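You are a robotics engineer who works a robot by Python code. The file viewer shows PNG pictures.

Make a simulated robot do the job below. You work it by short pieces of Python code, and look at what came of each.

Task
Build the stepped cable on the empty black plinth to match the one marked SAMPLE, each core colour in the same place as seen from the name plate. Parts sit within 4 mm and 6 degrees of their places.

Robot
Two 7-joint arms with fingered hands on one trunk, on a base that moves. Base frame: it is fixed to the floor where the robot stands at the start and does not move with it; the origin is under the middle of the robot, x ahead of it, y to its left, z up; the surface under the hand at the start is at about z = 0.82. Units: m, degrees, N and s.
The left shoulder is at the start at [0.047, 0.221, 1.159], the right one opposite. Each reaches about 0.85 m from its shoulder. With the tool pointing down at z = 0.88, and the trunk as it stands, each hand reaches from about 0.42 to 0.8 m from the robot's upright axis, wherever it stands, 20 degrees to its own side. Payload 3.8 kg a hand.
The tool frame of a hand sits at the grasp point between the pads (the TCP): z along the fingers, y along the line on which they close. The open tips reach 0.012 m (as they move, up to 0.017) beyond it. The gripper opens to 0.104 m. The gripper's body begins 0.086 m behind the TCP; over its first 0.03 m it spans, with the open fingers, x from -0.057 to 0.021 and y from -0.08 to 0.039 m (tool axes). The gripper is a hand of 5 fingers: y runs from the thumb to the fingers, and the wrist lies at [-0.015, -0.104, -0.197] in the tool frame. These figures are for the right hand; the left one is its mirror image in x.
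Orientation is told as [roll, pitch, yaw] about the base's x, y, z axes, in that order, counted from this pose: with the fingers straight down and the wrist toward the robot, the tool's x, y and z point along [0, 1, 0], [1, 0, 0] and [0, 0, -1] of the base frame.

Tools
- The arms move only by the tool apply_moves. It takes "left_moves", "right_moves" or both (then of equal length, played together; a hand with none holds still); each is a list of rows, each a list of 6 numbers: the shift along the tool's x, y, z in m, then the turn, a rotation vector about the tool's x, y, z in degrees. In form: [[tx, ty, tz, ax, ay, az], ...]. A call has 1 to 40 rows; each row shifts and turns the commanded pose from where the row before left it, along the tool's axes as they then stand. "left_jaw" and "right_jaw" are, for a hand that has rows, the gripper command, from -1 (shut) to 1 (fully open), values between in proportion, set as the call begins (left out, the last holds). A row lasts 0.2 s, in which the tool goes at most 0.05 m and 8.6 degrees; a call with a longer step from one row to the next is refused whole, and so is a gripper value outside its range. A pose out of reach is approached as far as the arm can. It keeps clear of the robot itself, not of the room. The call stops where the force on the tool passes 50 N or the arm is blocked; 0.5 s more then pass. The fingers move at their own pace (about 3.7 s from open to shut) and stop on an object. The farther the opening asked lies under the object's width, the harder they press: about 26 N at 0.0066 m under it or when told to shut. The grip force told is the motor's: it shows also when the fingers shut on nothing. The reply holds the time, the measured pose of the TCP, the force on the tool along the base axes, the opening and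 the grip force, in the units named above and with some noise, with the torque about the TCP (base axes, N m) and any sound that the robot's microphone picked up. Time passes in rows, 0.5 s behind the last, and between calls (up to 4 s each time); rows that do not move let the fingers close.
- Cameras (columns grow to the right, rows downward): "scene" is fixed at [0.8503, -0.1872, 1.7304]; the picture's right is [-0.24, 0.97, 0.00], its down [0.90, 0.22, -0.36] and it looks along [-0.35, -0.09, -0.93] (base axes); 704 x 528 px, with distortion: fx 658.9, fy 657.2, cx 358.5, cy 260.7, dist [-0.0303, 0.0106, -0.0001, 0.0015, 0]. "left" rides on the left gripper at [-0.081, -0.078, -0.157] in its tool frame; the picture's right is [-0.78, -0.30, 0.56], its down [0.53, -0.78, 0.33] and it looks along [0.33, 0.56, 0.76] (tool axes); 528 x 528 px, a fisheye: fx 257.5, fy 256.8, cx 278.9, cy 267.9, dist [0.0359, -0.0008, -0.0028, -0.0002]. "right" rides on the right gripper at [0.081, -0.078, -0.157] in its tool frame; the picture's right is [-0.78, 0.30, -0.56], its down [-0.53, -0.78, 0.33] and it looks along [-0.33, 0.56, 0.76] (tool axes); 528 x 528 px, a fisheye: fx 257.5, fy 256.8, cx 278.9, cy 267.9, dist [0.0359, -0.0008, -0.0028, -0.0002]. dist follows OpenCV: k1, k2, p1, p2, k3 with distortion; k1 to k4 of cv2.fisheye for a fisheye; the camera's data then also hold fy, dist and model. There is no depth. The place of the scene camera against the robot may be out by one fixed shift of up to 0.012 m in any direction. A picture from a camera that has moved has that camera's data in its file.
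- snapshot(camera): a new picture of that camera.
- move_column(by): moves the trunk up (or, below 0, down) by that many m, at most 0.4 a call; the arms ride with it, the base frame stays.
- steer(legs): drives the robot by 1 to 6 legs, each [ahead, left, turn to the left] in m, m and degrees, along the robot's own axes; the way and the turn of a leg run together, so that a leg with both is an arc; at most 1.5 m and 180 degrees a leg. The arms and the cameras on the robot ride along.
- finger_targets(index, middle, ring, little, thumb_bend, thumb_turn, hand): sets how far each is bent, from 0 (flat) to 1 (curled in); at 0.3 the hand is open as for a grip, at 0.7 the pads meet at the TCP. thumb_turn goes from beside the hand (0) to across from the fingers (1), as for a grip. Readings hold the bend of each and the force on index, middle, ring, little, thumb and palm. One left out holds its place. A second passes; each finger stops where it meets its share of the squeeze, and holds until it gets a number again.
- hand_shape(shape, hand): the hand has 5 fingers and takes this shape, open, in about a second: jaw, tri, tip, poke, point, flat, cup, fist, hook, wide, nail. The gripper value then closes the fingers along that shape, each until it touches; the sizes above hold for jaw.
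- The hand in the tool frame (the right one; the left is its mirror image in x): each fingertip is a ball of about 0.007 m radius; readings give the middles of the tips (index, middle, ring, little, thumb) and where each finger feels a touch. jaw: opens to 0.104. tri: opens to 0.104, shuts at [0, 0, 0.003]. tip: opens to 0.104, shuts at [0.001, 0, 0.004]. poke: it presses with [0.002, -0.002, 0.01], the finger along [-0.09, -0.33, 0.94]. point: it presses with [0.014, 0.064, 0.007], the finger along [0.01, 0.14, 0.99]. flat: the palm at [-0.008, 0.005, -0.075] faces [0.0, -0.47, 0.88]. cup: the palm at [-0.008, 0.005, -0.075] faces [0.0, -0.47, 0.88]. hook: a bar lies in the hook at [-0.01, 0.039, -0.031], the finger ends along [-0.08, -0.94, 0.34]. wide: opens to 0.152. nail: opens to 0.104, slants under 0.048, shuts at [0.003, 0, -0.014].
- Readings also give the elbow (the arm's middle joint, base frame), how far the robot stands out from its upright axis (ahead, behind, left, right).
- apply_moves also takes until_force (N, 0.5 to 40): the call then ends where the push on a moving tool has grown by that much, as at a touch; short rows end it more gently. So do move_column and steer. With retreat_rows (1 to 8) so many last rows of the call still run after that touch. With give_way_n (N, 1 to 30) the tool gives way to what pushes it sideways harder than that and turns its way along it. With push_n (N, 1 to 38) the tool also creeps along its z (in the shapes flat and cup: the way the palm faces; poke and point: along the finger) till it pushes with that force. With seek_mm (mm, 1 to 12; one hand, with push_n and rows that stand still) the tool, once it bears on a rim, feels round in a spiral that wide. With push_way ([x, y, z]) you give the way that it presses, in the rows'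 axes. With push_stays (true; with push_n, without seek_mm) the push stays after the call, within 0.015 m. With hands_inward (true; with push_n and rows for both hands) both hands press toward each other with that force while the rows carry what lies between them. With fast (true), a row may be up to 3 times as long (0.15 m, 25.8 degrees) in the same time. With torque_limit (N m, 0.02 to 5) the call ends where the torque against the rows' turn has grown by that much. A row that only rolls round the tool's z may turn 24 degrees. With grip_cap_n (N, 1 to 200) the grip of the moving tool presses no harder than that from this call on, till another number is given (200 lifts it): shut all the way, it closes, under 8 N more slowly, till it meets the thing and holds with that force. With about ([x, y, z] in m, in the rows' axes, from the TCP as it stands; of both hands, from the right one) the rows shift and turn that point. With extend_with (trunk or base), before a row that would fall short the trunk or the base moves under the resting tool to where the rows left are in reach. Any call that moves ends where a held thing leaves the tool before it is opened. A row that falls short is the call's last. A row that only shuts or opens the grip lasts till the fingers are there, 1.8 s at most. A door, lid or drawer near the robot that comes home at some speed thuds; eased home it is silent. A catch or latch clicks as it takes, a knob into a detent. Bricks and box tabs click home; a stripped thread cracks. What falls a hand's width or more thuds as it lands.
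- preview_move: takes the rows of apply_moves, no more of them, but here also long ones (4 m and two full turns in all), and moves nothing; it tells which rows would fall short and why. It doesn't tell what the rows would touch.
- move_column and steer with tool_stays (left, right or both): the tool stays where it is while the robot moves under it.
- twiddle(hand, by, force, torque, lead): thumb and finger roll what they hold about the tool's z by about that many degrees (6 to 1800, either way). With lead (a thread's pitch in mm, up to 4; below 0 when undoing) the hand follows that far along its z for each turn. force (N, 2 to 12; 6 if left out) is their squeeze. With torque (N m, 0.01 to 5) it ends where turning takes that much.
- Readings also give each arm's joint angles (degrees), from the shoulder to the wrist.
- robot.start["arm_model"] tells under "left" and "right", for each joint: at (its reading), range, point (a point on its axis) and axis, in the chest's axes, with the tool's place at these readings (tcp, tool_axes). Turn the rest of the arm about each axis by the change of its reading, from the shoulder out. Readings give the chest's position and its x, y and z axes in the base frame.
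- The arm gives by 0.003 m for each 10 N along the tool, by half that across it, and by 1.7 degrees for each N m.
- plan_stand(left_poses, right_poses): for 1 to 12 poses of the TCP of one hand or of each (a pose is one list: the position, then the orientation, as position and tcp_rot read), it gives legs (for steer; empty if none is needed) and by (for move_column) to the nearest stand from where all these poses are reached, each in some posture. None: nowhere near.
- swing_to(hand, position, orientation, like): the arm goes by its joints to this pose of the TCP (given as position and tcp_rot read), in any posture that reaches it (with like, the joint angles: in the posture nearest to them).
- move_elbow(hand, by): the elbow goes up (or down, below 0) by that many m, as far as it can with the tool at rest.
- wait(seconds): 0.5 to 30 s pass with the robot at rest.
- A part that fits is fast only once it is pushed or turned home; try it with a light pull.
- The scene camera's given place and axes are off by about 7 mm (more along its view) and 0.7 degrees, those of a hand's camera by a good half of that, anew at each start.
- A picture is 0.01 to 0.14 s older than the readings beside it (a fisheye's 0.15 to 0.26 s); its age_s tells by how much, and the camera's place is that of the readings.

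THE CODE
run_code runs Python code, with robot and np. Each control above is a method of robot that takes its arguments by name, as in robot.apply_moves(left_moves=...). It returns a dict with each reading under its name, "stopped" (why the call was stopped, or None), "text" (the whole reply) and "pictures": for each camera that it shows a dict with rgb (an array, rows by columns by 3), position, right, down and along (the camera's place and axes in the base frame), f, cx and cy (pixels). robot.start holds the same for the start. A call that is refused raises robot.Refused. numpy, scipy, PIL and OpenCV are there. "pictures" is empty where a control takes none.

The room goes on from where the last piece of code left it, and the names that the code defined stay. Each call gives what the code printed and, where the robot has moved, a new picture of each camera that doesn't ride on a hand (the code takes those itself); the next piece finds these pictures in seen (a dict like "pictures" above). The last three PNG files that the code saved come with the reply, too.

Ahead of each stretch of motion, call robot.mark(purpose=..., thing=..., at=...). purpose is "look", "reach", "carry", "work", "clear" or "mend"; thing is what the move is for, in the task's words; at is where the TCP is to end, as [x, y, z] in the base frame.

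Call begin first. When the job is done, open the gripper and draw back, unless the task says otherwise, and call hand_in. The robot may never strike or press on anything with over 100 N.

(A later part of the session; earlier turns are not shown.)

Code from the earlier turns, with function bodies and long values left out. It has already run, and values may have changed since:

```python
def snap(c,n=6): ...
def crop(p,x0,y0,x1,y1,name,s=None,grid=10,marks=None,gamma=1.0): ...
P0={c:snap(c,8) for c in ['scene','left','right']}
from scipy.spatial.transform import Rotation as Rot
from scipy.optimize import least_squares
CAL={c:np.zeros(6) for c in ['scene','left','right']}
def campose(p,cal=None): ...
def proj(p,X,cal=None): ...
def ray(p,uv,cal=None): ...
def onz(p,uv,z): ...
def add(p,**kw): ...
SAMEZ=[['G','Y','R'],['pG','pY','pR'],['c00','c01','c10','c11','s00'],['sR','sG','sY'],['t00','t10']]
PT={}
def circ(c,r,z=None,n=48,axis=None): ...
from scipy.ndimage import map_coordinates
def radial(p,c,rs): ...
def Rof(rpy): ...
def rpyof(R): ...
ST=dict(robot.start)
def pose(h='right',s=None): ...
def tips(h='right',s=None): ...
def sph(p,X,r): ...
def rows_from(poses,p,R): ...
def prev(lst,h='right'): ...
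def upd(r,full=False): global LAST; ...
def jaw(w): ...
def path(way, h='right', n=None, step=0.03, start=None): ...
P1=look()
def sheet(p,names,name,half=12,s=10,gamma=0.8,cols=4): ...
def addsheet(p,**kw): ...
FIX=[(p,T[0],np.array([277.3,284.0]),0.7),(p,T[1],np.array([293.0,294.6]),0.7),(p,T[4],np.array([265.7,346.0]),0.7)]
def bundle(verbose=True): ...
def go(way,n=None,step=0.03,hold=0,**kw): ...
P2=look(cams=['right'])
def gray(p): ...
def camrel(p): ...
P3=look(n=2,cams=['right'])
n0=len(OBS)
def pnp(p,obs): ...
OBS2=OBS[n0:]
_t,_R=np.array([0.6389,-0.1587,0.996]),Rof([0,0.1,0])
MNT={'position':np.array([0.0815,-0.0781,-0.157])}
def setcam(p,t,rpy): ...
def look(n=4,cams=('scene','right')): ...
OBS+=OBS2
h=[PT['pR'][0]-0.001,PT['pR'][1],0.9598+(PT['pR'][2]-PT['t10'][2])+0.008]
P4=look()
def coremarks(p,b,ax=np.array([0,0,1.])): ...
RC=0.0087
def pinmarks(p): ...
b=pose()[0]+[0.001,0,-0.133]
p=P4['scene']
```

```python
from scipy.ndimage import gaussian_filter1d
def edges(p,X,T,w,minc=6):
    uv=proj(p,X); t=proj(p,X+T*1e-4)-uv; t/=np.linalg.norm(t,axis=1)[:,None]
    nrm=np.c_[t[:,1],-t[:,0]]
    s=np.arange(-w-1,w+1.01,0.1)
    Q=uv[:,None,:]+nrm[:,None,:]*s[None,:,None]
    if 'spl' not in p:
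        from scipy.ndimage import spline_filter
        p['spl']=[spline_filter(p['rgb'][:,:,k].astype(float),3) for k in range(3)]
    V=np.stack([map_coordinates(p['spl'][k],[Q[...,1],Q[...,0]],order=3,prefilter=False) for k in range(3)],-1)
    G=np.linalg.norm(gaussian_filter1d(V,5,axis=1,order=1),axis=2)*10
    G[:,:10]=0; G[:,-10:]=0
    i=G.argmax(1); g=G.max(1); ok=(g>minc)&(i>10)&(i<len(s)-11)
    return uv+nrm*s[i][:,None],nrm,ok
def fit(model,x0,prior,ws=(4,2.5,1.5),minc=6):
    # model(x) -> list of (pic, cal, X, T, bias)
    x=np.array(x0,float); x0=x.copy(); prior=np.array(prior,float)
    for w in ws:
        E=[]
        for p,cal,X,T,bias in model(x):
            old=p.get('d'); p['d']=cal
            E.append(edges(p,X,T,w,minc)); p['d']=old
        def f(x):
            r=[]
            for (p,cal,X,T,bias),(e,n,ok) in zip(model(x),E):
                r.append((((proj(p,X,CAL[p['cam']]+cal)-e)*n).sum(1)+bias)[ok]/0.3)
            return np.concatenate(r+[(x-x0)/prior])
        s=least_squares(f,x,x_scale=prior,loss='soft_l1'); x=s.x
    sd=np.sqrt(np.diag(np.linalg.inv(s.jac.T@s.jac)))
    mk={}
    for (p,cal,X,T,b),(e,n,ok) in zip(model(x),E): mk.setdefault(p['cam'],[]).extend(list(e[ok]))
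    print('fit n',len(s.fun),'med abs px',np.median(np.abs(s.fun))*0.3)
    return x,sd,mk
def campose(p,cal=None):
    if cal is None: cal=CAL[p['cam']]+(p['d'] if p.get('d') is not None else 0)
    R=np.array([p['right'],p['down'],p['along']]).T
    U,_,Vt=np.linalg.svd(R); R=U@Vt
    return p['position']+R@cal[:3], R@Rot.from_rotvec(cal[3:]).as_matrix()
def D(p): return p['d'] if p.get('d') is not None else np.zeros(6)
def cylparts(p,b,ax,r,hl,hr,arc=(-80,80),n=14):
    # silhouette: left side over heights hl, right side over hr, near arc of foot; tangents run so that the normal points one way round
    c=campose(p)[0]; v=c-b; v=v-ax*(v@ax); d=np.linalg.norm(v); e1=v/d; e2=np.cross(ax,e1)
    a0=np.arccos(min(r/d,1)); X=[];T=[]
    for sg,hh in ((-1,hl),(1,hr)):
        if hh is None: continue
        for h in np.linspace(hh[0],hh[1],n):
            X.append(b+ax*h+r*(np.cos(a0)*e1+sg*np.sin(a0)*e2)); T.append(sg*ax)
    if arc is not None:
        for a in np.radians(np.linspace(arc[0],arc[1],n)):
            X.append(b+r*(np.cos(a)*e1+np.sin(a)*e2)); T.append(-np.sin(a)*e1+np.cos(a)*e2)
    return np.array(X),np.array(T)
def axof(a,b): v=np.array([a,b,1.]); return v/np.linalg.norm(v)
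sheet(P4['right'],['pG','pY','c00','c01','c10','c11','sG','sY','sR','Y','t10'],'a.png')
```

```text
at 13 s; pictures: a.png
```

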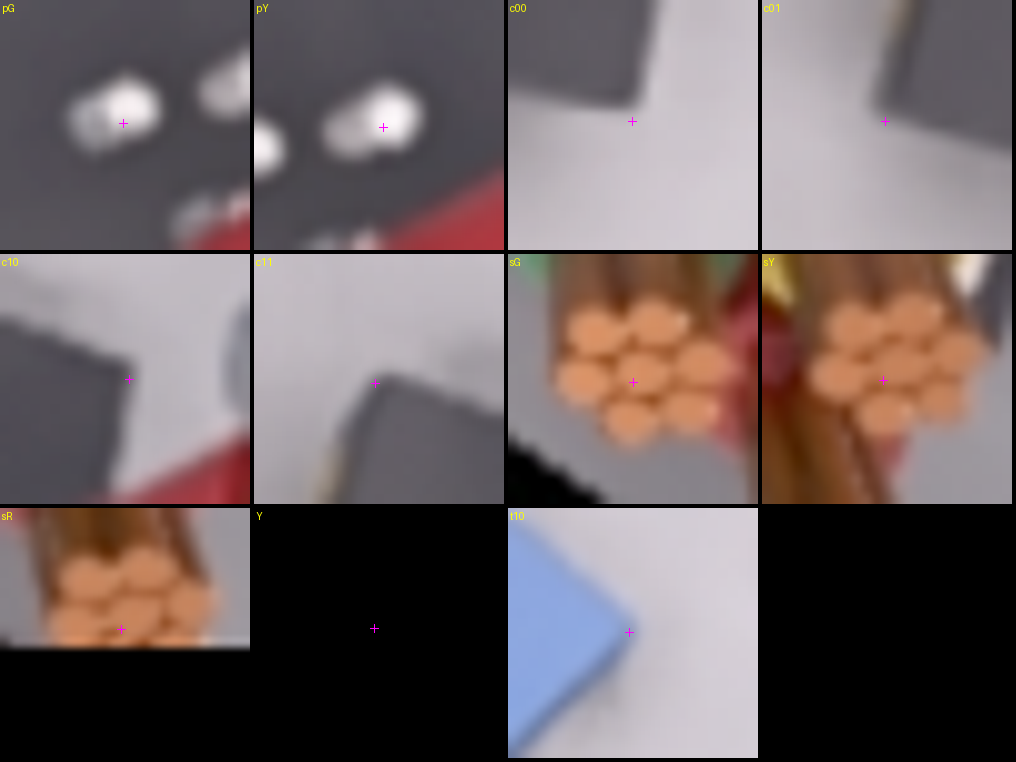

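```python
p=P4['right']; n0=len(OBS)
addsheet(p,pG=(129,108),pY=(389,116),c00=(639,109),c10=(136,364),c11=(383,371),sG=(642,372),sY=(899,364),sR=(133,614),t10=(639,622,.7))
O4=OBS[n0:]
import inspect
SIGP=0.0009
def bundle(verbose=True):
    names=sorted({o[1] for o in OBS}); cams=['scene','left','right']
    ps=[]
    for o in OBS:
        if o[1] not in PT: PT[o[1]]=onz(o[0],o[2],0.85)
        if o[0]['cam']!='scene' and not any(o[0] is q for q in ps): ps.append(o[0])
    N=18+3*len(names)
    x0=np.concatenate([CAL[c] for c in cams]+[PT[n] for n in names]+[np.zeros(6*len(ps))])
    def un(x): return {c:x[6*i:6*i+6] for i,c in enumerate(cams)},{n:x[18+3*i:21+3*i] for i,n in enumerate(names)},{id(q):x[N+6*i:N+6*i+6] for i,q in enumerate(ps)}
    groups={}
    for o in OBS: groups.setdefault(id(o[0]),[]).append(o)
    order=[o for g in groups.values() for o in g]
    def f(x):
        cal,pt,pp=un(x); r=[]
        for g in groups.values():
            p=g[0][0]
            r+=list(((proj(p,np.array([pt[o[1]] for o in g]),cal[p['cam']]+pp.get(id(p),0))-np.array([o[2] for o in g]))/np.array([o[3] for o in g])[:,None]).ravel())
        for p,X,uv,s in FIX: r+=list((proj(p,X,cal[p['cam']])[0]-uv)/s)
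        for c in cams:
            sp,sa=(0.007,0.5) if c=='scene' else (0.0025,0.3)
            r+=list(cal[c][:3]/sp)+list(cal[c][3:]/np.radians(sa))
        for v in pp.values(): r+=list(v[:3]/SIGP)+list(v[3:]/np.radians(0.1))
        for g in SAMEZ:
            z=np.array([pt[n][2] for n in g]); r+=list((z-z.mean())/0.0002)
        return np.array(r)
    s=least_squares(f,x0,x_scale=0.001)
    cal,pt,pp=un(s.x); CAL.update(cal); PT.update(pt)
    for q in ps: q['d']=pp[id(q)]
    if verbose:
        print('cost',2*s.cost,len(s.fun)-len(x0))
        for c in cams: print(c,cal[c][:3]*1000,np.degrees(cal[c][3:]))
        for q in ps: R=campose(q)[1]; print('  pic',(R@q['d'][:3]*1000).round(2),(R@np.degrees(q['d'][3:])).round(2))
        for n in names: print(n,pt[n])
        for i,o in enumerate(order):
            if np.abs(s.fun[2*i:2*i+2]).max()>2: print('resid',o[0]['cam'],o[1],s.fun[2*i:2*i+2]*o[3])
bundle()
def fitcore(P,b0,ax0,spec,ws=(4,2.5,1.5)):
    def model(x):
        out=[]
        for i,(c,(hl,hr,arc)) in enumerate(spec.items()):
            X,T=cylparts(P[c],x[:3],axof(*x[3:5]),x[5],hl,hr,arc); out.append((P[c],D(P[c]),X,T,x[6+i]))
        return out
    x,sd,mk=fit(model,np.r_[b0,ax0,RC,0,0],[.01,.01,.002,.1,.1,.0005,.2,.2],ws)
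    print('foot',x[:3],'tilt deg',np.degrees(x[3:5]),'r',x[5],'bias',x[6:],'sd mm',sd[:3]*1000)
    return x[:3],axof(*x[3:5]),mk
b,ax,mk=fitcore(P4,[0.577,-0.419,0.866],[0.07,-0.01],{'right':((.012,.1),(.012,.1),(-70,70)),'scene':((.005,.07),(.005,.07),(-80,80))})
print('foot-pin',(b-PT['pR'])*1000,'top',b+ax*.139)
p=P4['right']; crop(p,190,290,300,360,'a.png',marks=coremarks(p,b,ax)+pinmarks(p)+mk['right'],gamma=.8)
p=P4['scene']; crop(p,195,225,260,300,'b.png',marks=coremarks(p,b,ax)+pinmarks(p)+mk['scene'],gamma=.7)
```

```text
cost 41.943468822398806 117
scene [5.8342 6.9095 0.6473] [ 0.346   0.3837 -0.8052]
left [ 4.2466 -2.4298 -2.2396] [0.0277 0.1142 0.1754]
right [-2.1233 -0.8879 -2.8397] [-0.2253  0.2237 -0.0464]
  pic [ 0.16 -0.15  0.14] [-0.01 -0.02  0.  ]
  pic [-0.08 -0.69  0.02] [ 0.    0.01 -0.02]
  pic [ 0.36  0.16 -0.4 ] [-0.02  0.01  0.  ]
  pic [0.27 0.46 0.62] [ 0.02 -0.04  0.03]
  pic [-0.78  0.1  -0.32] [-0.01  0.06 -0.04]
A [0.6934 0.018  0.8929]
G [ 0.4567 -0.1434  0.9653]
O [ 0.4584 -0.078   0.8683]
R [ 0.6353 -0.1634  0.9653]
W [ 0.3813 -0.1824  0.9159]
Y [ 0.546  -0.1533  0.9653]
c00 [ 0.5528 -0.4784  0.8417]
c01 [ 0.5306 -0.372   0.8416]
c10 [ 0.6589 -0.4562  0.8417]
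c11 [ 0.6367 -0.3502  0.8416]
pG [ 0.5921 -0.4036  0.8575]
pR [ 0.5862 -0.4214  0.8575]
pY [ 0.6047 -0.4174  0.8575]
s00 [ 0.3629 -0.4407  0.8416]
sG [ 0.4128 -0.373   0.9801]
sR [ 0.4042 -0.3895  0.9801]
sY [ 0.4228 -0.3885  0.9801]
t00 [ 0.3371 -0.2304  0.8259]
t10 [ 0.7335 -0.2745  0.8259]
t11 [0.7716 0.0619 0.8259]
fit n 88 med abs px 0.14211360065197795
foot [ 0.5767 -0.424   0.8662] tilt deg [5.1489 1.5554] r 0.008662028023693749 bias [-0.0625 -0.0012] sd mm [0.1155 0.1447 0.4477]
foot-pin [-9.5429 -2.6169  8.7583] top [ 0.5891 -0.4203  1.0046]
at 13 s; pictures: a.png, b.png
```

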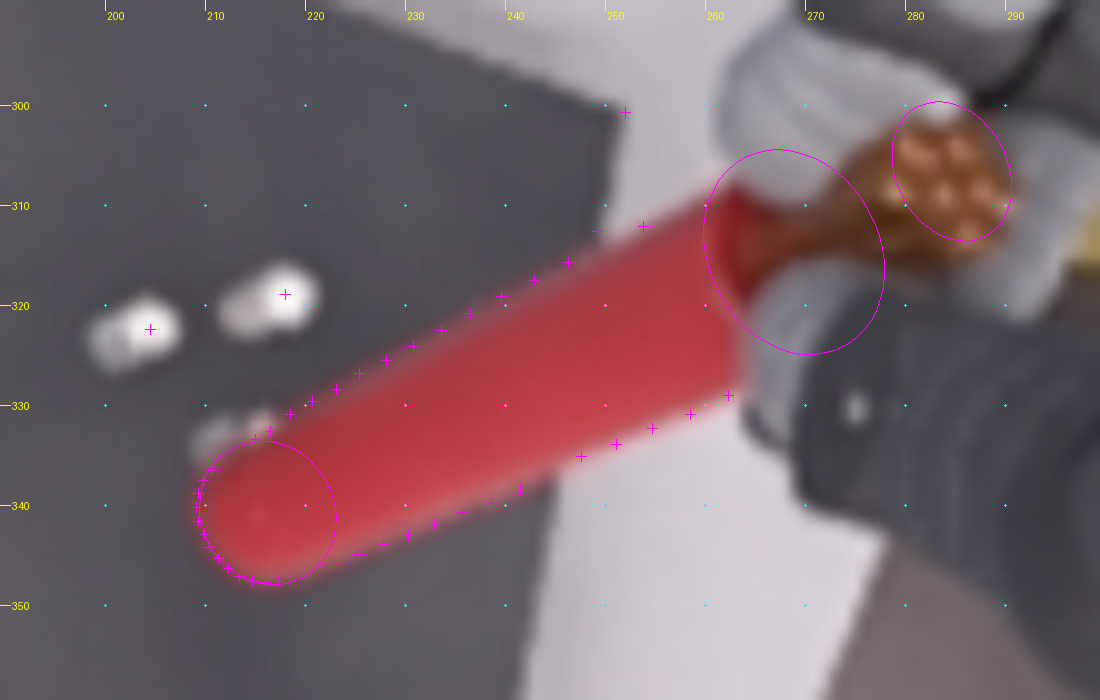

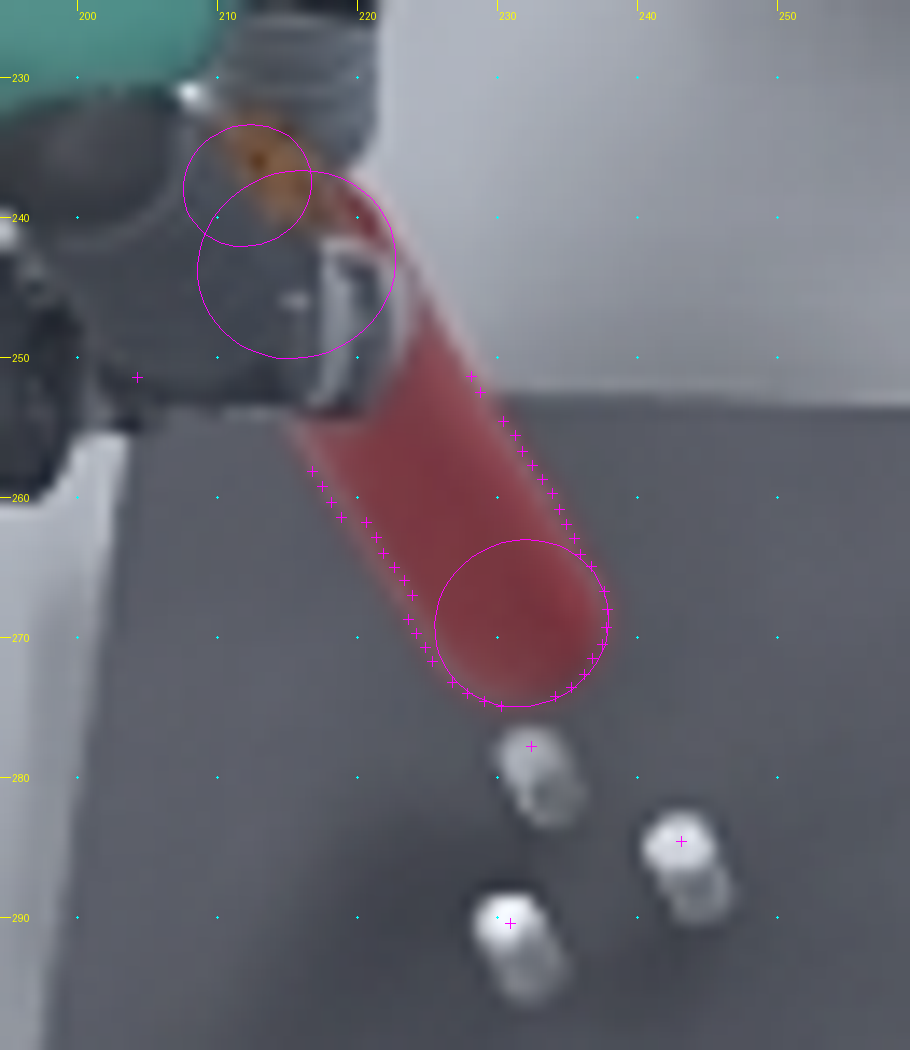

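```python
def rel(shift,rotv=(0,0,0),n=3,hold=0,**kw):
    t,R=pose(); u=np.arange(1,n+1)/n
    if n>2 and 'until_force' not in kw: u=u*u*(3-2*u)
    rows=rows_from([(t+np.array(shift)*k,Rot.from_rotvec(np.array(rotv,float)*k).as_matrix()@R) for k in u],t,R)+[[0]*6]*hold
    return upd(robot.apply_moves(right_moves=rows,**kw))
def align(b,ax,target,gain=1.0,**kw):
    t,R=pose(); w=np.cross(ax,[0,0,1.])*gain; Q=Rot.from_rotvec(w).as_matrix()
    sh=np.array(target)+Q@(t-b)-t; print('shift mm',sh*1000,'rot',np.degrees(w))
    return rel(sh,w,**kw)
align(b,ax,PT['pR']+[0,0,0.003],gain=0.95,n=4,hold=1)
P5=look()
# plinth outline: learn its edge offsets from the calibrated picture, then use it to fix each new picture's pose
def plinth_pts(p,n=24):
    C=[PT[k] for k in ['c00','c10','c11','c01']]; c=campose(p)[0]; X=[];T=[]
    for i in range(4):
        a,b_=C[i],C[(i+1)%4]; t=(b_-a)/np.linalg.norm(b_-a); nrm=np.array([t[1],-t[0],0])
        if (c-a)@nrm>-0.004:
            if i==2: continue
            if (c-a)@nrm<0.03: continue
            dz=np.array([0,0,-0.02])
        else: dz=0
        for u in np.linspace(.06,.94,n): X.append(a+(b_-a)*u+dz); T.append(t)
    return np.array(X),np.array(T)
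def blob(p,uv,r=3.2):
    g=gray(p); uv=np.array(uv,float)
    for it in range(8):
        yy,xx=np.mgrid[int(uv[1])-6:int(uv[1])+8,int(uv[0])-6:int(uv[0])+8]; v=g[yy,xx]
        m=np.clip(r+1-np.hypot(xx-uv[0],yy-uv[1]),0,1); w=np.clip(v-0.72*(v*(m>0)).max(),0,None)*m
        uv=np.array([(w*xx).sum(),(w*yy).sum()])/w.sum()
    return uv
def fixpose(p,pins=()):
    p['d']=np.zeros(6); X,T=plinth_pts(p)
    x,sd,mk=fit(lambda x:[(p,x[:6],X,T,x[6])],np.zeros(7),[SIGP]*3+[np.radians(.1)]*3+[.1],ws=(3,1.5),minc=20)
    p['d']=x[:6]; R=campose(p)[1]; print('pic pose fix',(R@x[:3]*1000).round(2),(R@np.degrees(x[3:6])).round(2),'bias',x[6])
    for n in pins: uv=proj(p,PT[n])[0]; print(n,'blob-pred',blob(p,uv)-uv)
    return mk['right']
d4=P4['right']['d'].copy(); fixpose(P4['right'],['pG','pY']); P4['right']['d']=d4
mp=fixpose(P5['right'],['pG','pY'])
SP={'right':((.012,.1),(.012,.1),None),'scene':((.005,.07),(.005,.07),(-80,80))}
b,ax,mk=fitcore(P5,PT['pR']+[0,0,0.003],[0,0],SP)
print('foot-pin',(b-PT['pR'])*1000,'top',b+ax*.139)
p=P5['right']; crop(p,150,260,300,390,'a.png',marks=coremarks(p,b,ax)+pinmarks(p)+mk['right']+mp,gamma=.8)
p=P5['scene']; crop(p,195,225,260,300,'b.png',marks=coremarks(p,b,ax)+pinmarks(p)+mk['scene'],gamma=.7)
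```

```text
shift mm [-1.7845 -0.805  -5.513 ] rot [ 1.4712 -4.87    0.    ]
stopped: None
clock: 14.8
right_position: [0.5827, -0.4198, 0.9954]
right_tcp_rot: [1.4, -5.3, -0.1]
right_contact_force: [-1.1, -0.3, -0.9]
right_ft_torque: [0.0, -0.03, -0.02]
right_gripper_width: 0.0
right_grip_force: 12.1
right_bend: [0.68, 0.7, 1.0, 1.0, 0.7, 1.0]
right_finger forces: [9.5, 2.8, 0.0, 0.0, 9.7, 0.0]
right_fingertips: [[0.0101, 0.0076, 0.0038], [-0.0084, 0.006, 0.0035], [-0.0248, -0.005, -0.0647], [-0.0373, -0.0062, -0.0699], [-0.0003, -0.0092, 0.0028]]
right_touch: [[0.0066, 0.0045, 0.0038], [-0.0037, 0.004, 0.0043], -, -, [0.0011, -0.004, 0.0023]]
right_joint angles: [-43.0, 105.8, 46.5, 93.3, 87.1, -43.7, 21.2]
right_elbow: [0.1371, -0.4942, 1.206]
right joints allow a turn about the tool's z of: [130.0, -80.0]
robot x, y, heading: [-0.0023, -0.0015, -0.0]
chest position: [0.0061, 0.0001, 1.1638]
given-derived mm [-0.5878 -1.4011 -1.0507]
fit n 48 med abs px 0.08405524578003593
pic pose fix [-1.05 -0.03 -0.56] [ 0.01  0.06 -0.05] bias -0.015238781750951669
pG blob-pred [-0.3236  0.034 ]
pY blob-pred [-0.1941  0.66  ]
fit n 69 med abs px 0.13943635314030484
pic pose fix [-0.63 -1.51 -1.77] [-0.04  0.07 -0.03] bias -0.22847056126391832
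pG blob-pred [-0.2448 -0.6456]
pY blob-pred [ 0.0591 -0.2398]
fit n 78 med abs px 0.07570328142553752
foot [ 0.5899 -0.4195  0.8586] tilt deg [-1.3996 -0.6194] r 0.008701843379813296 bias [-0.0016 -0.1774] sd mm [0.1533 0.1375 0.6265]
foot-pin [3.7177 1.9342 1.0995] top [ 0.5865 -0.421   0.9975]
at 15 s; pictures: scene, a.png, b.png
```

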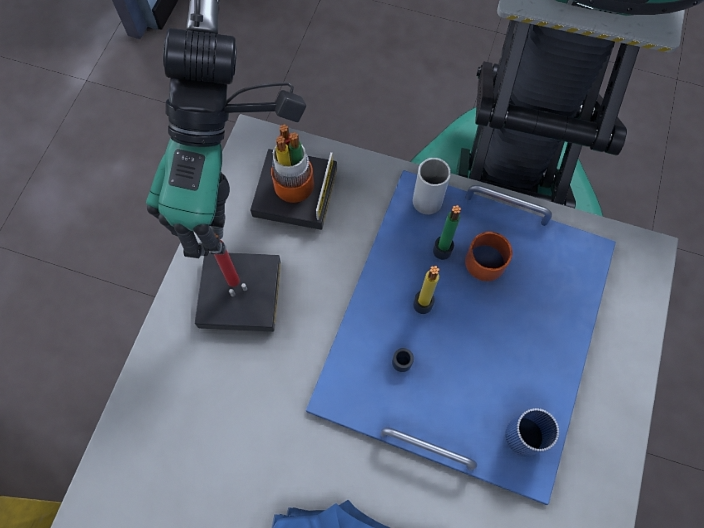

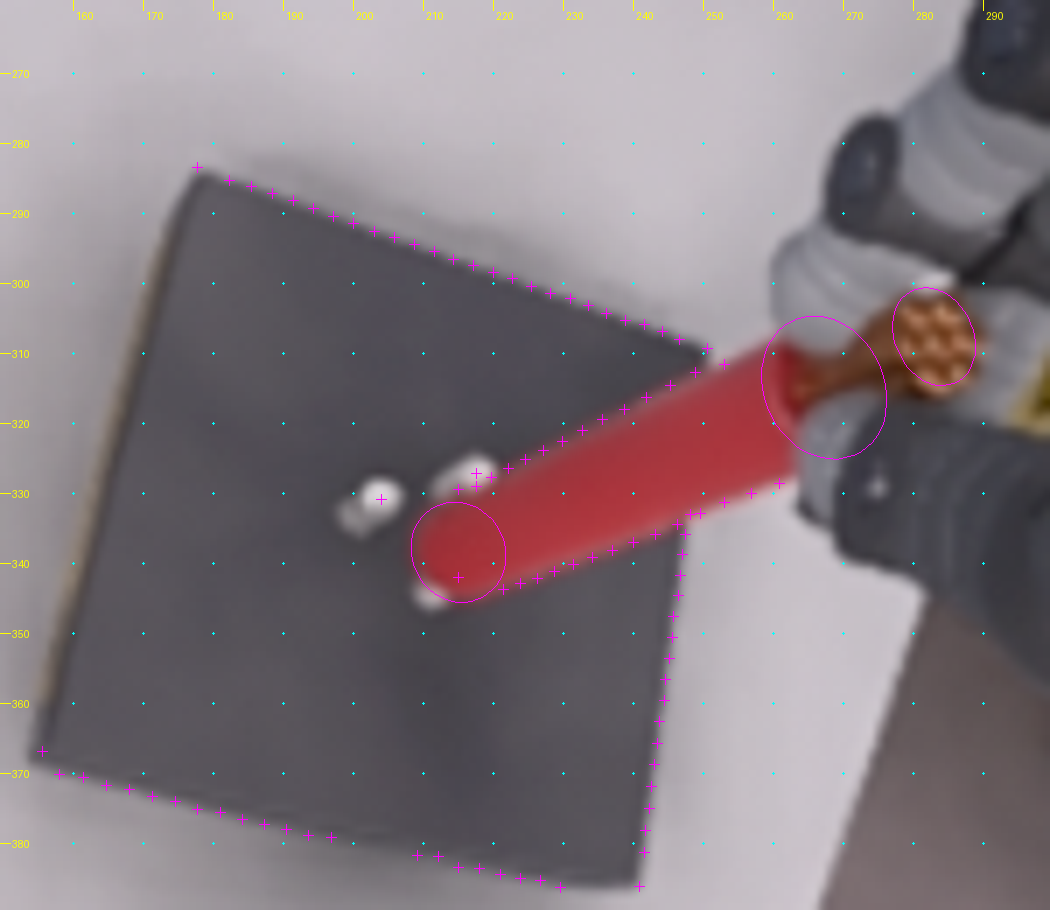

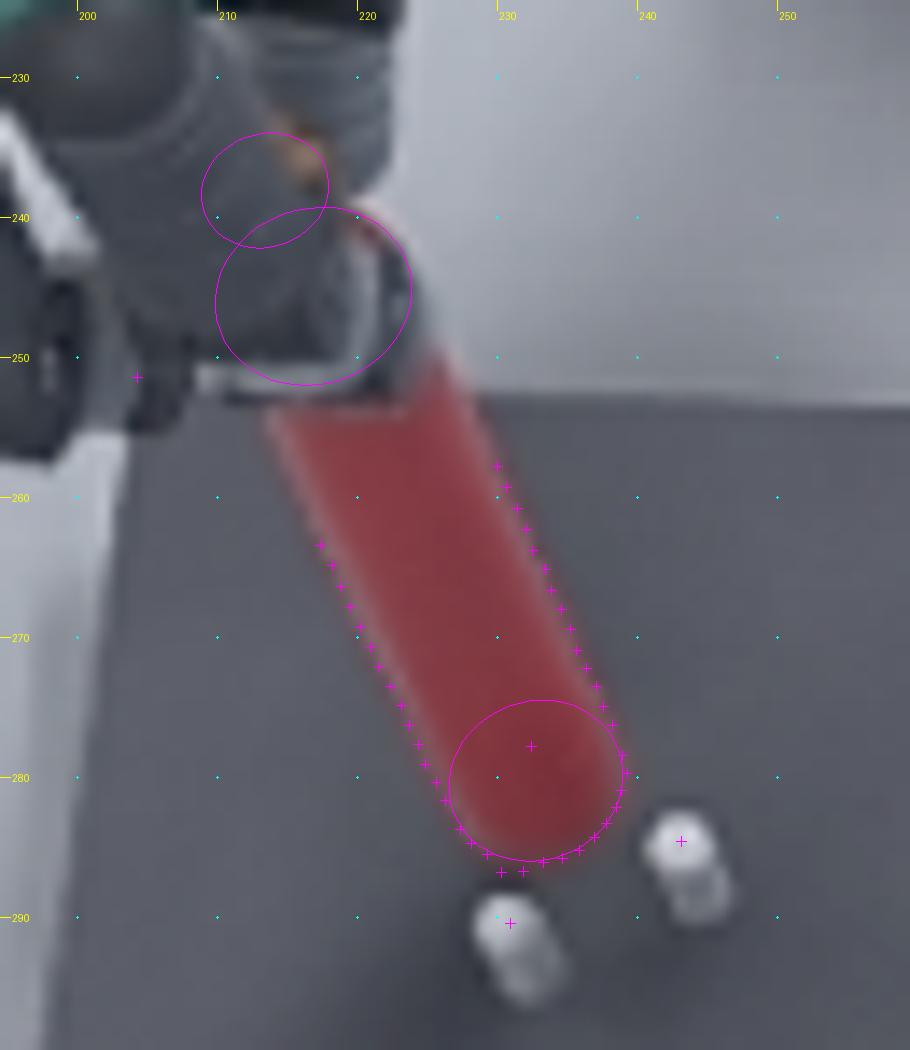

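```python
def inhand(P,b,ax):
    p=P['right']; t0,Rc0=campose(p,CAL['right']); t1,Rc1=campose(p)
    bb=t0+Rc0@(Rc1.T@(b-t1)); aa=Rc0@(Rc1.T@ax)
    print('in hand: foot mm',p['Rt'].T@(bb-p['tcp'])*1000,'axis',np.degrees(p['Rt'].T@aa)[:2])
inhand(P5,b,ax)
rel([-0.0036,-0.0021,0.0],n=2,hold=2)
def meas(pin,b0,ax0=(0,0),spec=None,pins=(),show=True):
    P=look(); mp=fixpose(P['right'],pins)
    b,ax,mk=fitcore(P,b0,ax0,spec or SP); print('foot-pin',(b-PT[pin])*1000,'top',b+ax*.139); inhand(P,b,ax)
    p=P['right']; crop(p,150,260,300,390,'a.png',marks=coremarks(p,b,ax)+pinmarks(p)+mk['right']+mp,gamma=.8)
    p=P['scene']; crop(p,195,230,270,305,'b.png',s=10,marks=coremarks(p,b,ax)+pinmarks(p)+mk['scene'],gamma=.7)
    return P,b,ax
P6,b,ax=meas('pR',PT['pR']+[0,0,0.002],(-.02,-.01),pins=['pG','pY'])
```

```text
in hand: foot mm [ -1.1978  -4.2426 135.1669] axis [0.7301 3.8269]
stopped: None
clock: 15.8
right_position: [0.58, -0.4229, 0.9947]
right_tcp_rot: [1.4, -5.3, -0.1]
right_contact_force: [0.4, -0.1, -1.2]
right_mean force: [0.11, -0.15, -0.95]
right_ft_torque: [0.02, 0.02, -0.02]
right_gripper_width: 0.0
right_grip_force: 11.4
right_bend: [0.68, 0.7, 1.0, 1.0, 0.7, 1.0]
right_finger forces: [9.7, 2.7, 0.1, 0.0, 9.7, 0.0]
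right_fingertips: [[0.0101, 0.0076, 0.0038], [-0.0084, 0.006, 0.0035], [-0.0248, -0.005, -0.0647], [-0.0373, -0.0062, -0.0699], [-0.0003, -0.0092, 0.0028]]
right_touch: [[0.0074, 0.0051, 0.0045], [-0.0034, 0.0032, 0.004], -, -, [0.0008, -0.005, 0.0028]]
right_joint angles: [-42.5, 104.9, 46.3, 93.9, 86.8, -44.0, 20.9]
right_elbow: [0.1321, -0.4995, 1.2051]
right joints allow a turn about the tool's z of: [130.0, -90.0]
robot x, y, heading: [-0.0023, -0.0015, -0.0]
chest position: [0.0061, 0.0001, 1.1638]
given-derived mm [-1.0878 -0.8011 -0.4507]
fit n 72 med abs px 0.12661149268459404
pic pose fix [-0.7  -0.81 -1.68] [-0.02  0.07 -0.01] bias -0.27644960573518257
pG blob-pred [-0.1081  0.0487]
pY blob-pred [0.3621 0.2328]
fit n 77 med abs px 0.09079164330763663
foot [ 0.5873 -0.4213  0.8626] tilt deg [-1.8217 -0.6977] r 0.00865357601435824 bias [-0.0432 -0.1619] sd mm [0.1769 0.1631 0.7113]
foot-pin [1.1085 0.0815 5.1243] top [ 0.5829 -0.423   1.0015]
in hand: foot mm [ -0.7068  -3.7139 130.5463] axis [0.6801 3.4114]
at 16 s; pictures: scene, a.png, b.png
```

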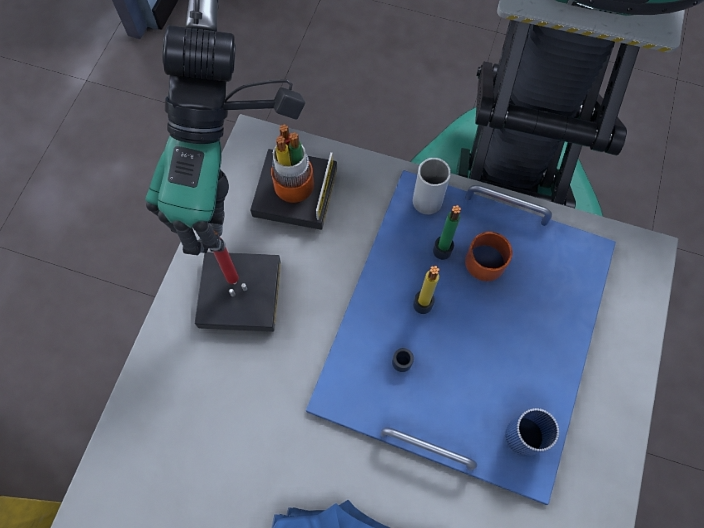

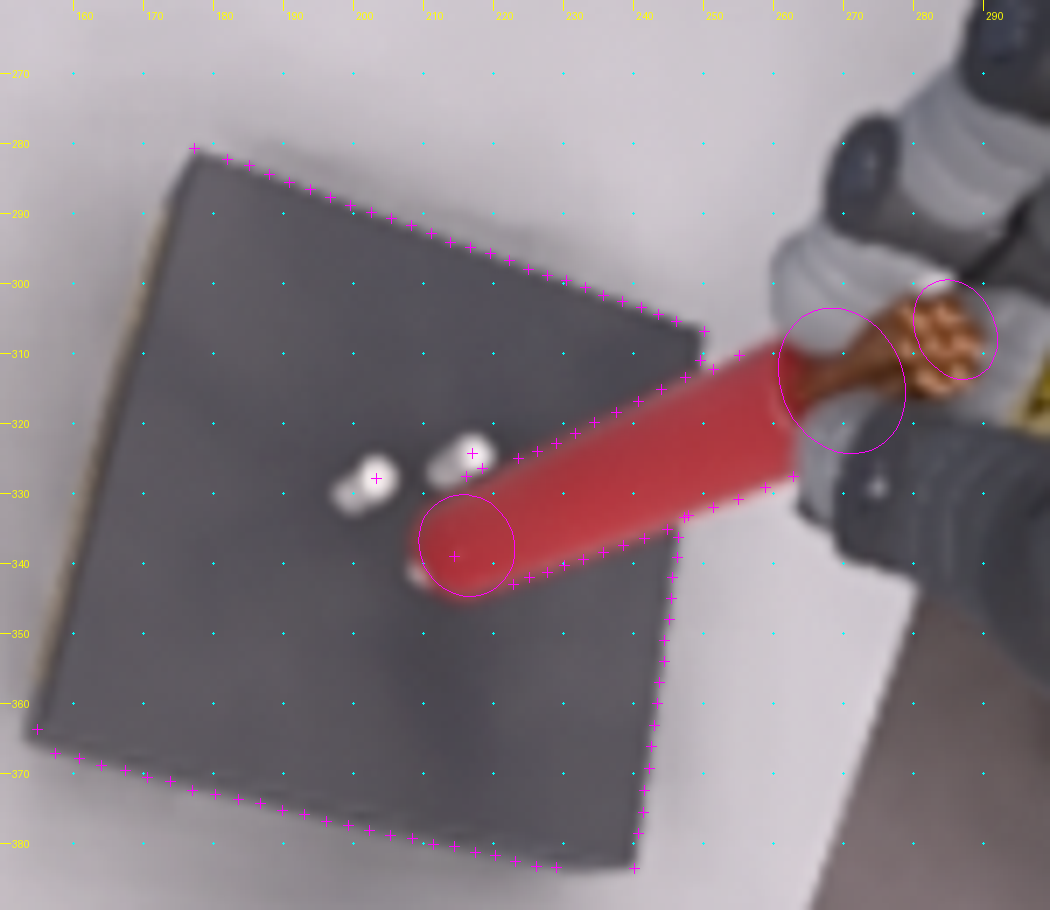

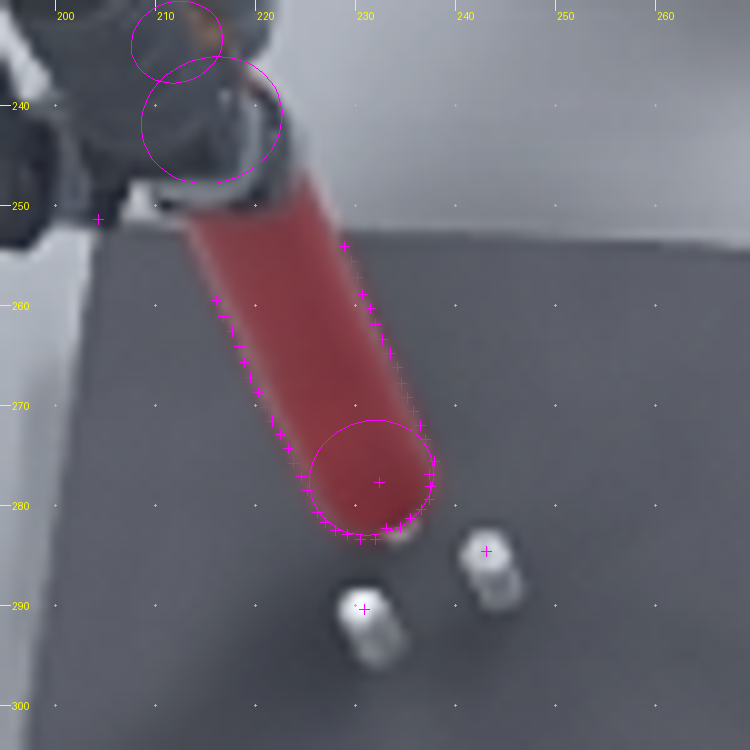

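```python
def relpath(shifts,hold=0,**kw):
    t,R=pose(); rows=rows_from([(t+np.array(s),R) for s in shifts],t,R)+[[0]*6]*hold
    return upd(robot.apply_moves(right_moves=rows,**kw))
relpath([[-0.001,-0.0001,-0.0007],[-0.001,-0.0001,-0.003],[-0.001,-0.0001,-0.005],[-0.001,-0.0001,-0.007],[-0.0005,0.0001,-0.009]],until_force=3)
P7,b,ax=meas('pR',PT['pR']+[0,0,-0.006],(-.02,-.01),pins=['pG','pY'])
```

```text
stopped: None
clock: 17.2
right_position: [0.578, -0.424, 0.9845]
right_tcp_rot: [1.4, -5.3, -0.1]
right_contact_force: [0.9, 0.4, -1.7]
right_ft_torque: [-0.02, 0.02, 0.0]
right_gripper_width: 0.0
right_grip_force: 11.7
right_bend: [0.68, 0.7, 1.0, 1.0, 0.7, 1.0]
right_finger forces: [9.9, 2.4, 0.0, 0.0, 9.8, 0.0]
right_fingertips: [[0.0101, 0.0076, 0.0038], [-0.0084, 0.006, 0.0035], [-0.0248, -0.005, -0.0647], [-0.0373, -0.0062, -0.0699], [-0.0003, -0.0092, 0.0028]]
right_touch: [[0.0068, 0.0052, 0.0041], [-0.0037, 0.004, 0.004], -, -, [0.0019, -0.0044, 0.003]]
right_joint angles: [-43.2, 104.7, 45.6, 94.3, 86.1, -42.8, 21.5]
right_elbow: [0.1339, -0.4975, 1.2043]
right joints allow a turn about the tool's z of: [130.0, -90.0]
robot x, y, heading: [-0.0023, -0.0015, -0.0]
chest position: [0.0061, 0.0001, 1.1638]
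given-derived mm [-0.0878  0.0989 -0.1507]
fit n 73 med abs px 0.0977749682716862
pic pose fix [ 0.85 -0.61 -1.17] [-0.01 -0.01 -0.03] bias -0.10025120711928887
pG blob-pred [-0.2885  0.0646]
pY blob-pred [ 0.0347 -0.2201]
fit n 75 med abs px 0.09726387699869853
foot [ 0.5862 -0.4217  0.8509] tilt deg [-1.7145 -0.3507] r 0.008672355766456403 bias [ 0.0648 -0.17  ] sd mm [0.1635 0.1491 0.6132]
foot-pin [ 0.0015 -0.2779 -6.5771] top [ 0.5821 -0.4225  0.9898]
in hand: foot mm [ -0.1881  -4.8902 132.6023] axis [1.0294 3.5924]
at 17 s; pictures: scene, a.png, b.png
```

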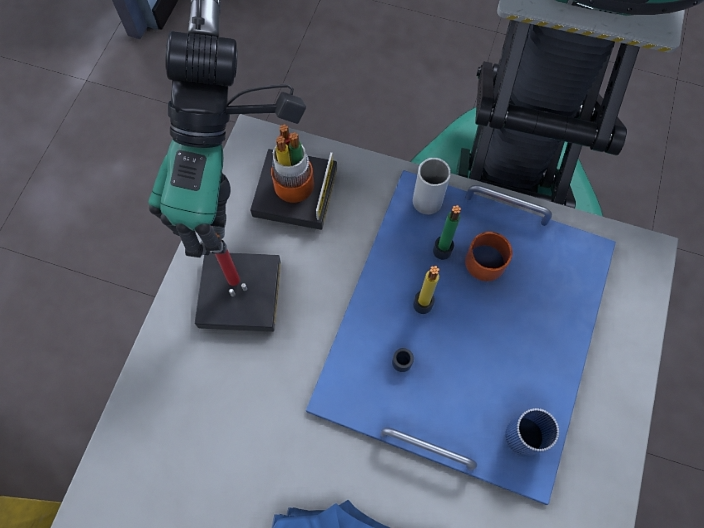

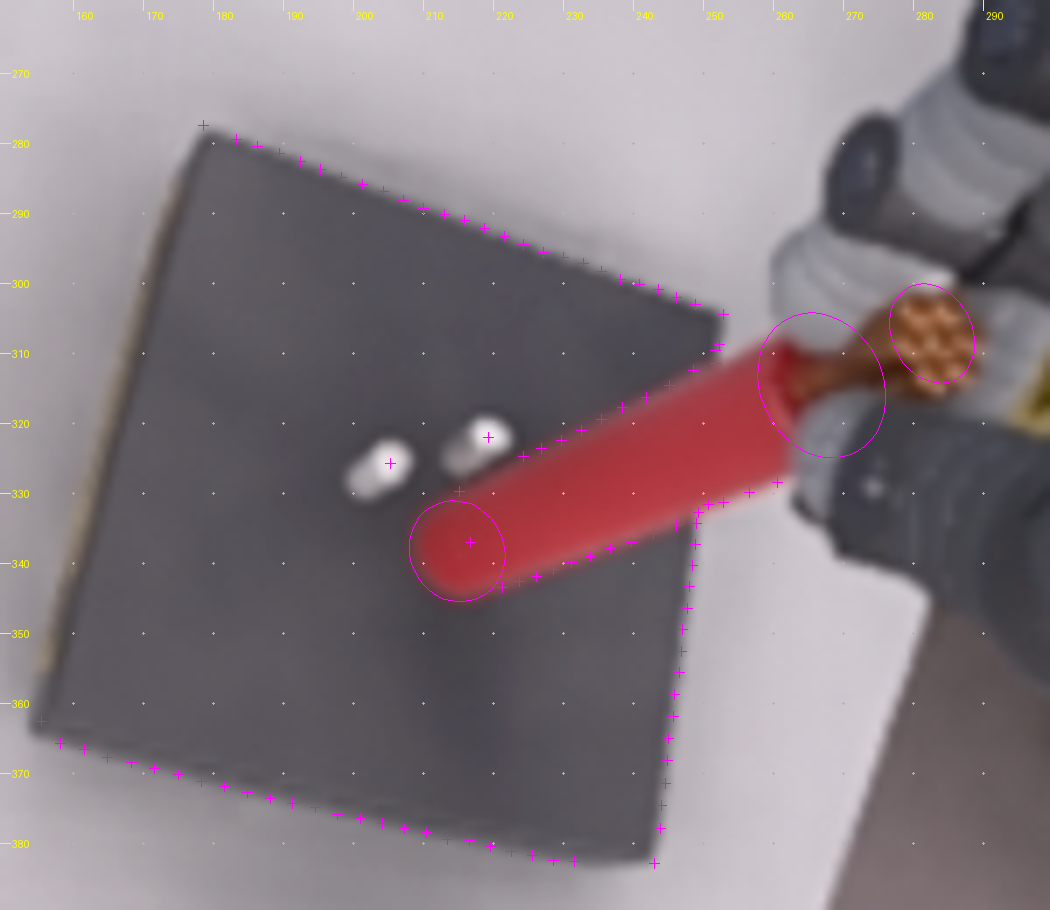

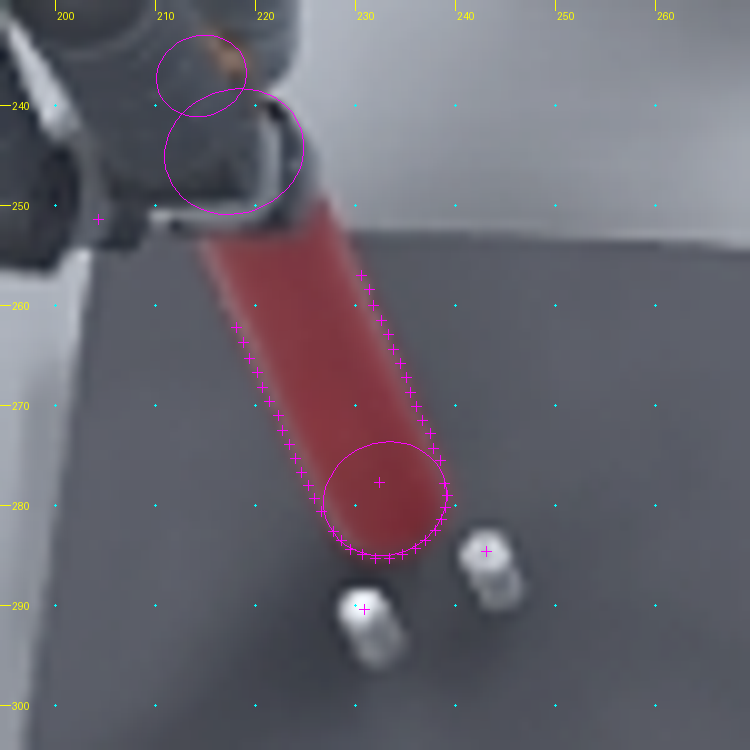

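```python
def seat(b,ax,depth,f=4,n=6,k0=3):
    t,R=pose(); w=np.cross(ax,[0,0,1.]); Q=Rot.from_rotvec(w).as_matrix(); sh=b+Q@(t-b)-t; sh[2]=0
    poses=[(t+sh*min(1,i/k0)+[0,0,-depth*i/n],Rot.from_rotvec(w*min(1,i/k0)).as_matrix()@R) for i in range(1,n+1)]
    return upd(robot.apply_moves(right_moves=rows_from(poses,t,R),until_force=f))
seat(b,ax,0.0125)
P8,b,ax=meas('pR',PT['pR']+[0,0,-0.016],(0,0),pins=['pG','pY'])
```

```text
stopped: stopped in row 6 (right hand): the force on the tool changed by as much as was asked; the commanded pose now lies on the row's line, as far along as the tool got
clock: 19.2
right_position: [0.5822, -0.4213, 0.9757]
right_tcp_rot: [1.1, -3.5, -0.1]
right_contact_force: [-0.9, -0.4, 1.3]
right_ft_torque: [0.0, 0.0, 0.01]
right_gripper_width: 0.0
right_grip_force: 11.5
right_bend: [0.68, 0.7, 1.0, 1.0, 0.7, 1.0]
right_finger forces: [10.1, 2.6, 0.1, 0.1, 10.5, 0.0]
right_fingertips: [[0.0101, 0.0076, 0.0038], [-0.0084, 0.006, 0.0035], [-0.0248, -0.005, -0.0647], [-0.0373, -0.0062, -0.0699], [-0.0003, -0.0092, 0.0028]]
right_touch: [[0.0062, 0.0048, 0.0039], [-0.004, 0.004, 0.0033], -, -, [0.0026, -0.0025, 0.0033]]
right_joint angles: [-44.7, 107.5, 45.2, 92.0, 88.0, -42.6, 21.0]
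right_elbow: [0.1443, -0.494, 1.2094]
right joints allow a turn about the tool's z of: [130.0, -80.0]
robot x, y, heading: [-0.0023, -0.0015, -0.0]
chest position: [0.0058, 0.0003, 1.1638]
stopped in row 6 (right hand): the force on the tool changed by as much as was asked; the commanded pose now lies on the row's line, as far along as the tool got
given-derived mm [ 0.8956 -0.1238 -0.0721]
fit n 71 med abs px 0.14166747477976388
pic pose fix [ 1.04 -1.18 -1.82] [-0.05  0.01 -0.01] bias -0.10445574504865156
pG blob-pred [-0.2381  0.413 ]
pY blob-pred [ 0.3601 -0.0599]
fit n 71 med abs px 0.0783894800932946
foot [ 0.5867 -0.4218  0.842 ] tilt deg [-0.0401  0.392 ] r 0.008693574161208577 bias [ 0.0074 -0.1586] sd mm [0.1802 0.1621 0.8544]
foot-pin [  0.4738  -0.3871 -15.5194] top [ 0.5866 -0.4209  0.981 ]
in hand: foot mm [ -1.587   -4.5214 131.9201] axis [1.4402 3.4426]
at 19 s; pictures: scene, a.png, b.png
```

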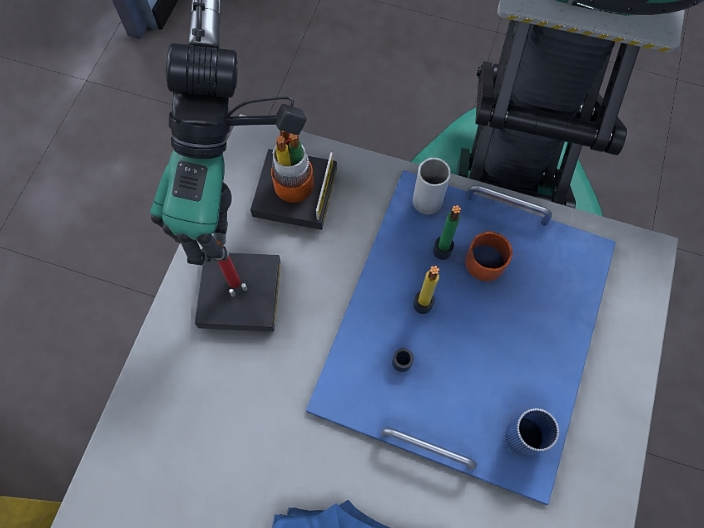

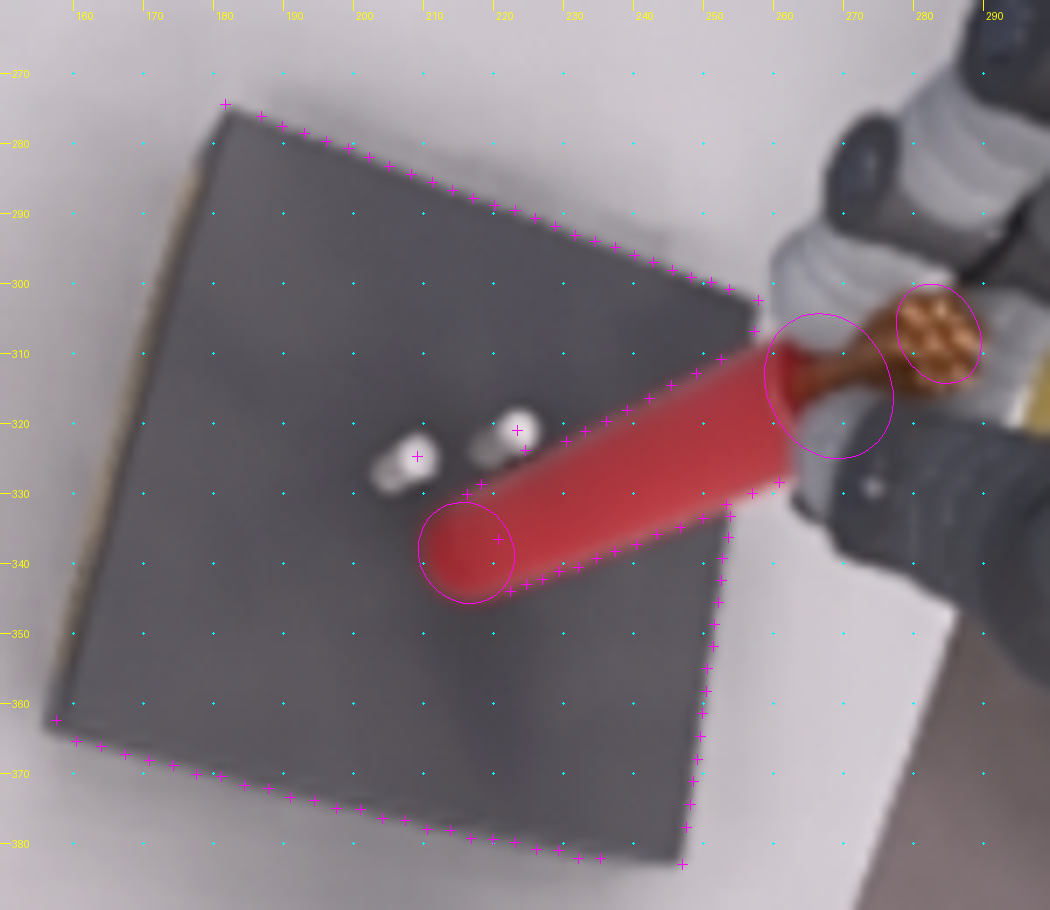

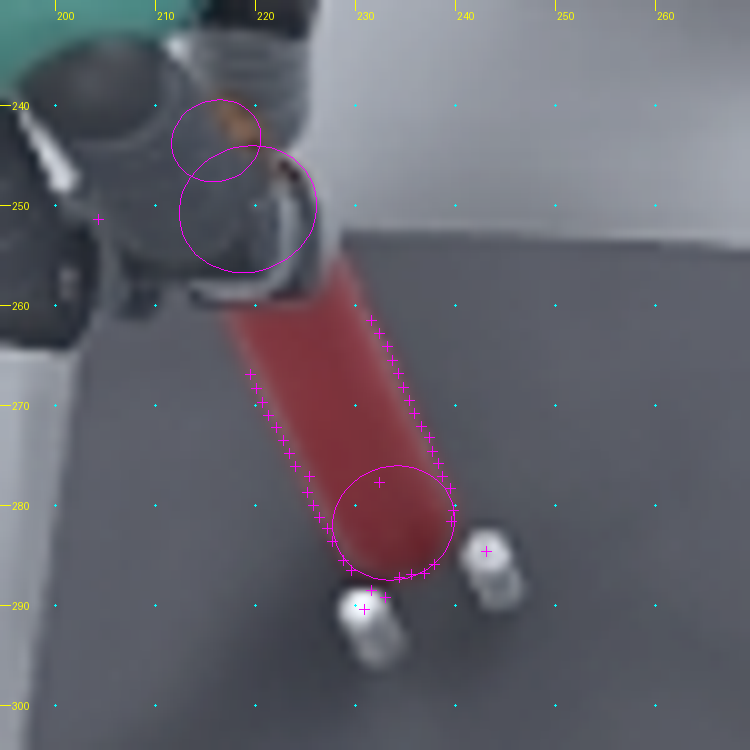

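```python
t,R=pose()
robot.mark(purpose='clear',thing='red core',at=[t[0],t[1],1.01])
upd(robot.apply_moves(right_moves=[[0]*6],right_jaw=jaw(0.026)))
print(ST['right_gripper_width'])
assert ST['right_gripper_width']>0.02
g=PT['Y']+[-0.0011,-0.0003,-0.0055]
robot.mark(purpose='reach',thing='yellow core',at=g.tolist())
t,R=pose()
go([[t[0],t[1],1.005,1,-3,0],[t[0]-0.004,t[1]+0.04,1.025,0,0,0],[g[0]+0.003,g[1]-0.03,1.01,0,0,0],[g[0],g[1],0.985,0,0,0],list(g)+[0,0,0]],n=20)
P9=look(); p=P9['right']
m=[sph(p,X,0.007) for X in tips()[[0,1,4]]]+[proj(p,circ(PT['Y'],0.0055)),proj(p,circ(PT['Y'],RC,PT['Y'][2]-0.022)),proj(p,circ(PT['Y'],RC,0.846))]
crop(p,200,260,330,370,'b.png',marks=m,gamma=.8)
p=P9['scene']; crop(p,195,230,270,305,'a.png',s=10,marks=coremarks(p,PT['pR']-[0,0,.016])+pinmarks(p),gamma=.7)
```

```text
stopped: None
clock: 20.9
right_position: [0.5825, -0.4224, 0.9747]
right_tcp_rot: [1.1, -3.5, -0.1]
right_contact_force: [0.0, 0.3, -0.1]
right_mean force: [-0.13, 0.15, 0.55]
right_ft_torque: [-0.01, -0.01, -0.01]
right_gripper_width: 0.0262
right_grip_force: 0.0
right_bend: [0.6, 0.6, 0.96, 0.96, 0.6, 1.0]
right_finger forces: [0.1, 0.0, 0.1, 0.0, 0.1, 0.1]
right_fingertips: [[0.009, 0.0199, 0.0041], [-0.0092, 0.0199, 0.0038], [-0.0252, -0.0066, -0.0567], [-0.0373, -0.0079, -0.0621], [0.0001, -0.0211, 0.0029]]
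right_joint angles: [-44.7, 107.3, 45.1, 92.0, 88.0, -42.6, 20.8]
right_elbow: [0.1452, -0.4906, 1.2093]
right joints allow a turn about the tool's z of: [130.0, -80.0]
robot x, y, heading: [-0.0023, -0.0015, -0.0]
chest position: [0.0059, 0.0002, 1.1638]
0.0262
stopped: None
clock: 25.4
right_position: [0.5442, -0.1527, 0.9607]
right_tcp_rot: [0.1, 0.0, 0.0]
right_contact_force: [0.2, -0.1, -0.3]
right_ft_torque: [0.01, 0.03, 0.0]
right_gripper_width: 0.0262
right_grip_force: 0.0
right_bend: [0.6, 0.6, 0.95, 0.96, 0.6, 1.0]
right_finger forces: [0.0, 0.0, 0.0, 0.0, 0.0, 0.0]
right_fingertips: [[0.009, 0.0199, 0.0041], [-0.0092, 0.0199, 0.0038], [-0.025, -0.0077, -0.0556], [-0.0373, -0.0079, -0.0621], [0.0001, -0.0211, 0.0029]]
right_joint angles: [-47.5, 136.6, 48.7, 112.1, 69.4, -51.8, 76.4]
right_elbow: [0.2418, -0.4034, 1.2738]
right joints allow a turn about the tool's z of: [50.0, -110.0]
robot x, y, heading: [-0.0023, -0.0015, -0.0]
chest position: [0.0057, 0.0003, 1.1642]
given-derived mm [ 0.4    -0.4259 -1.142 ]
at 25 s; pictures: scene, b.png, a.png
```

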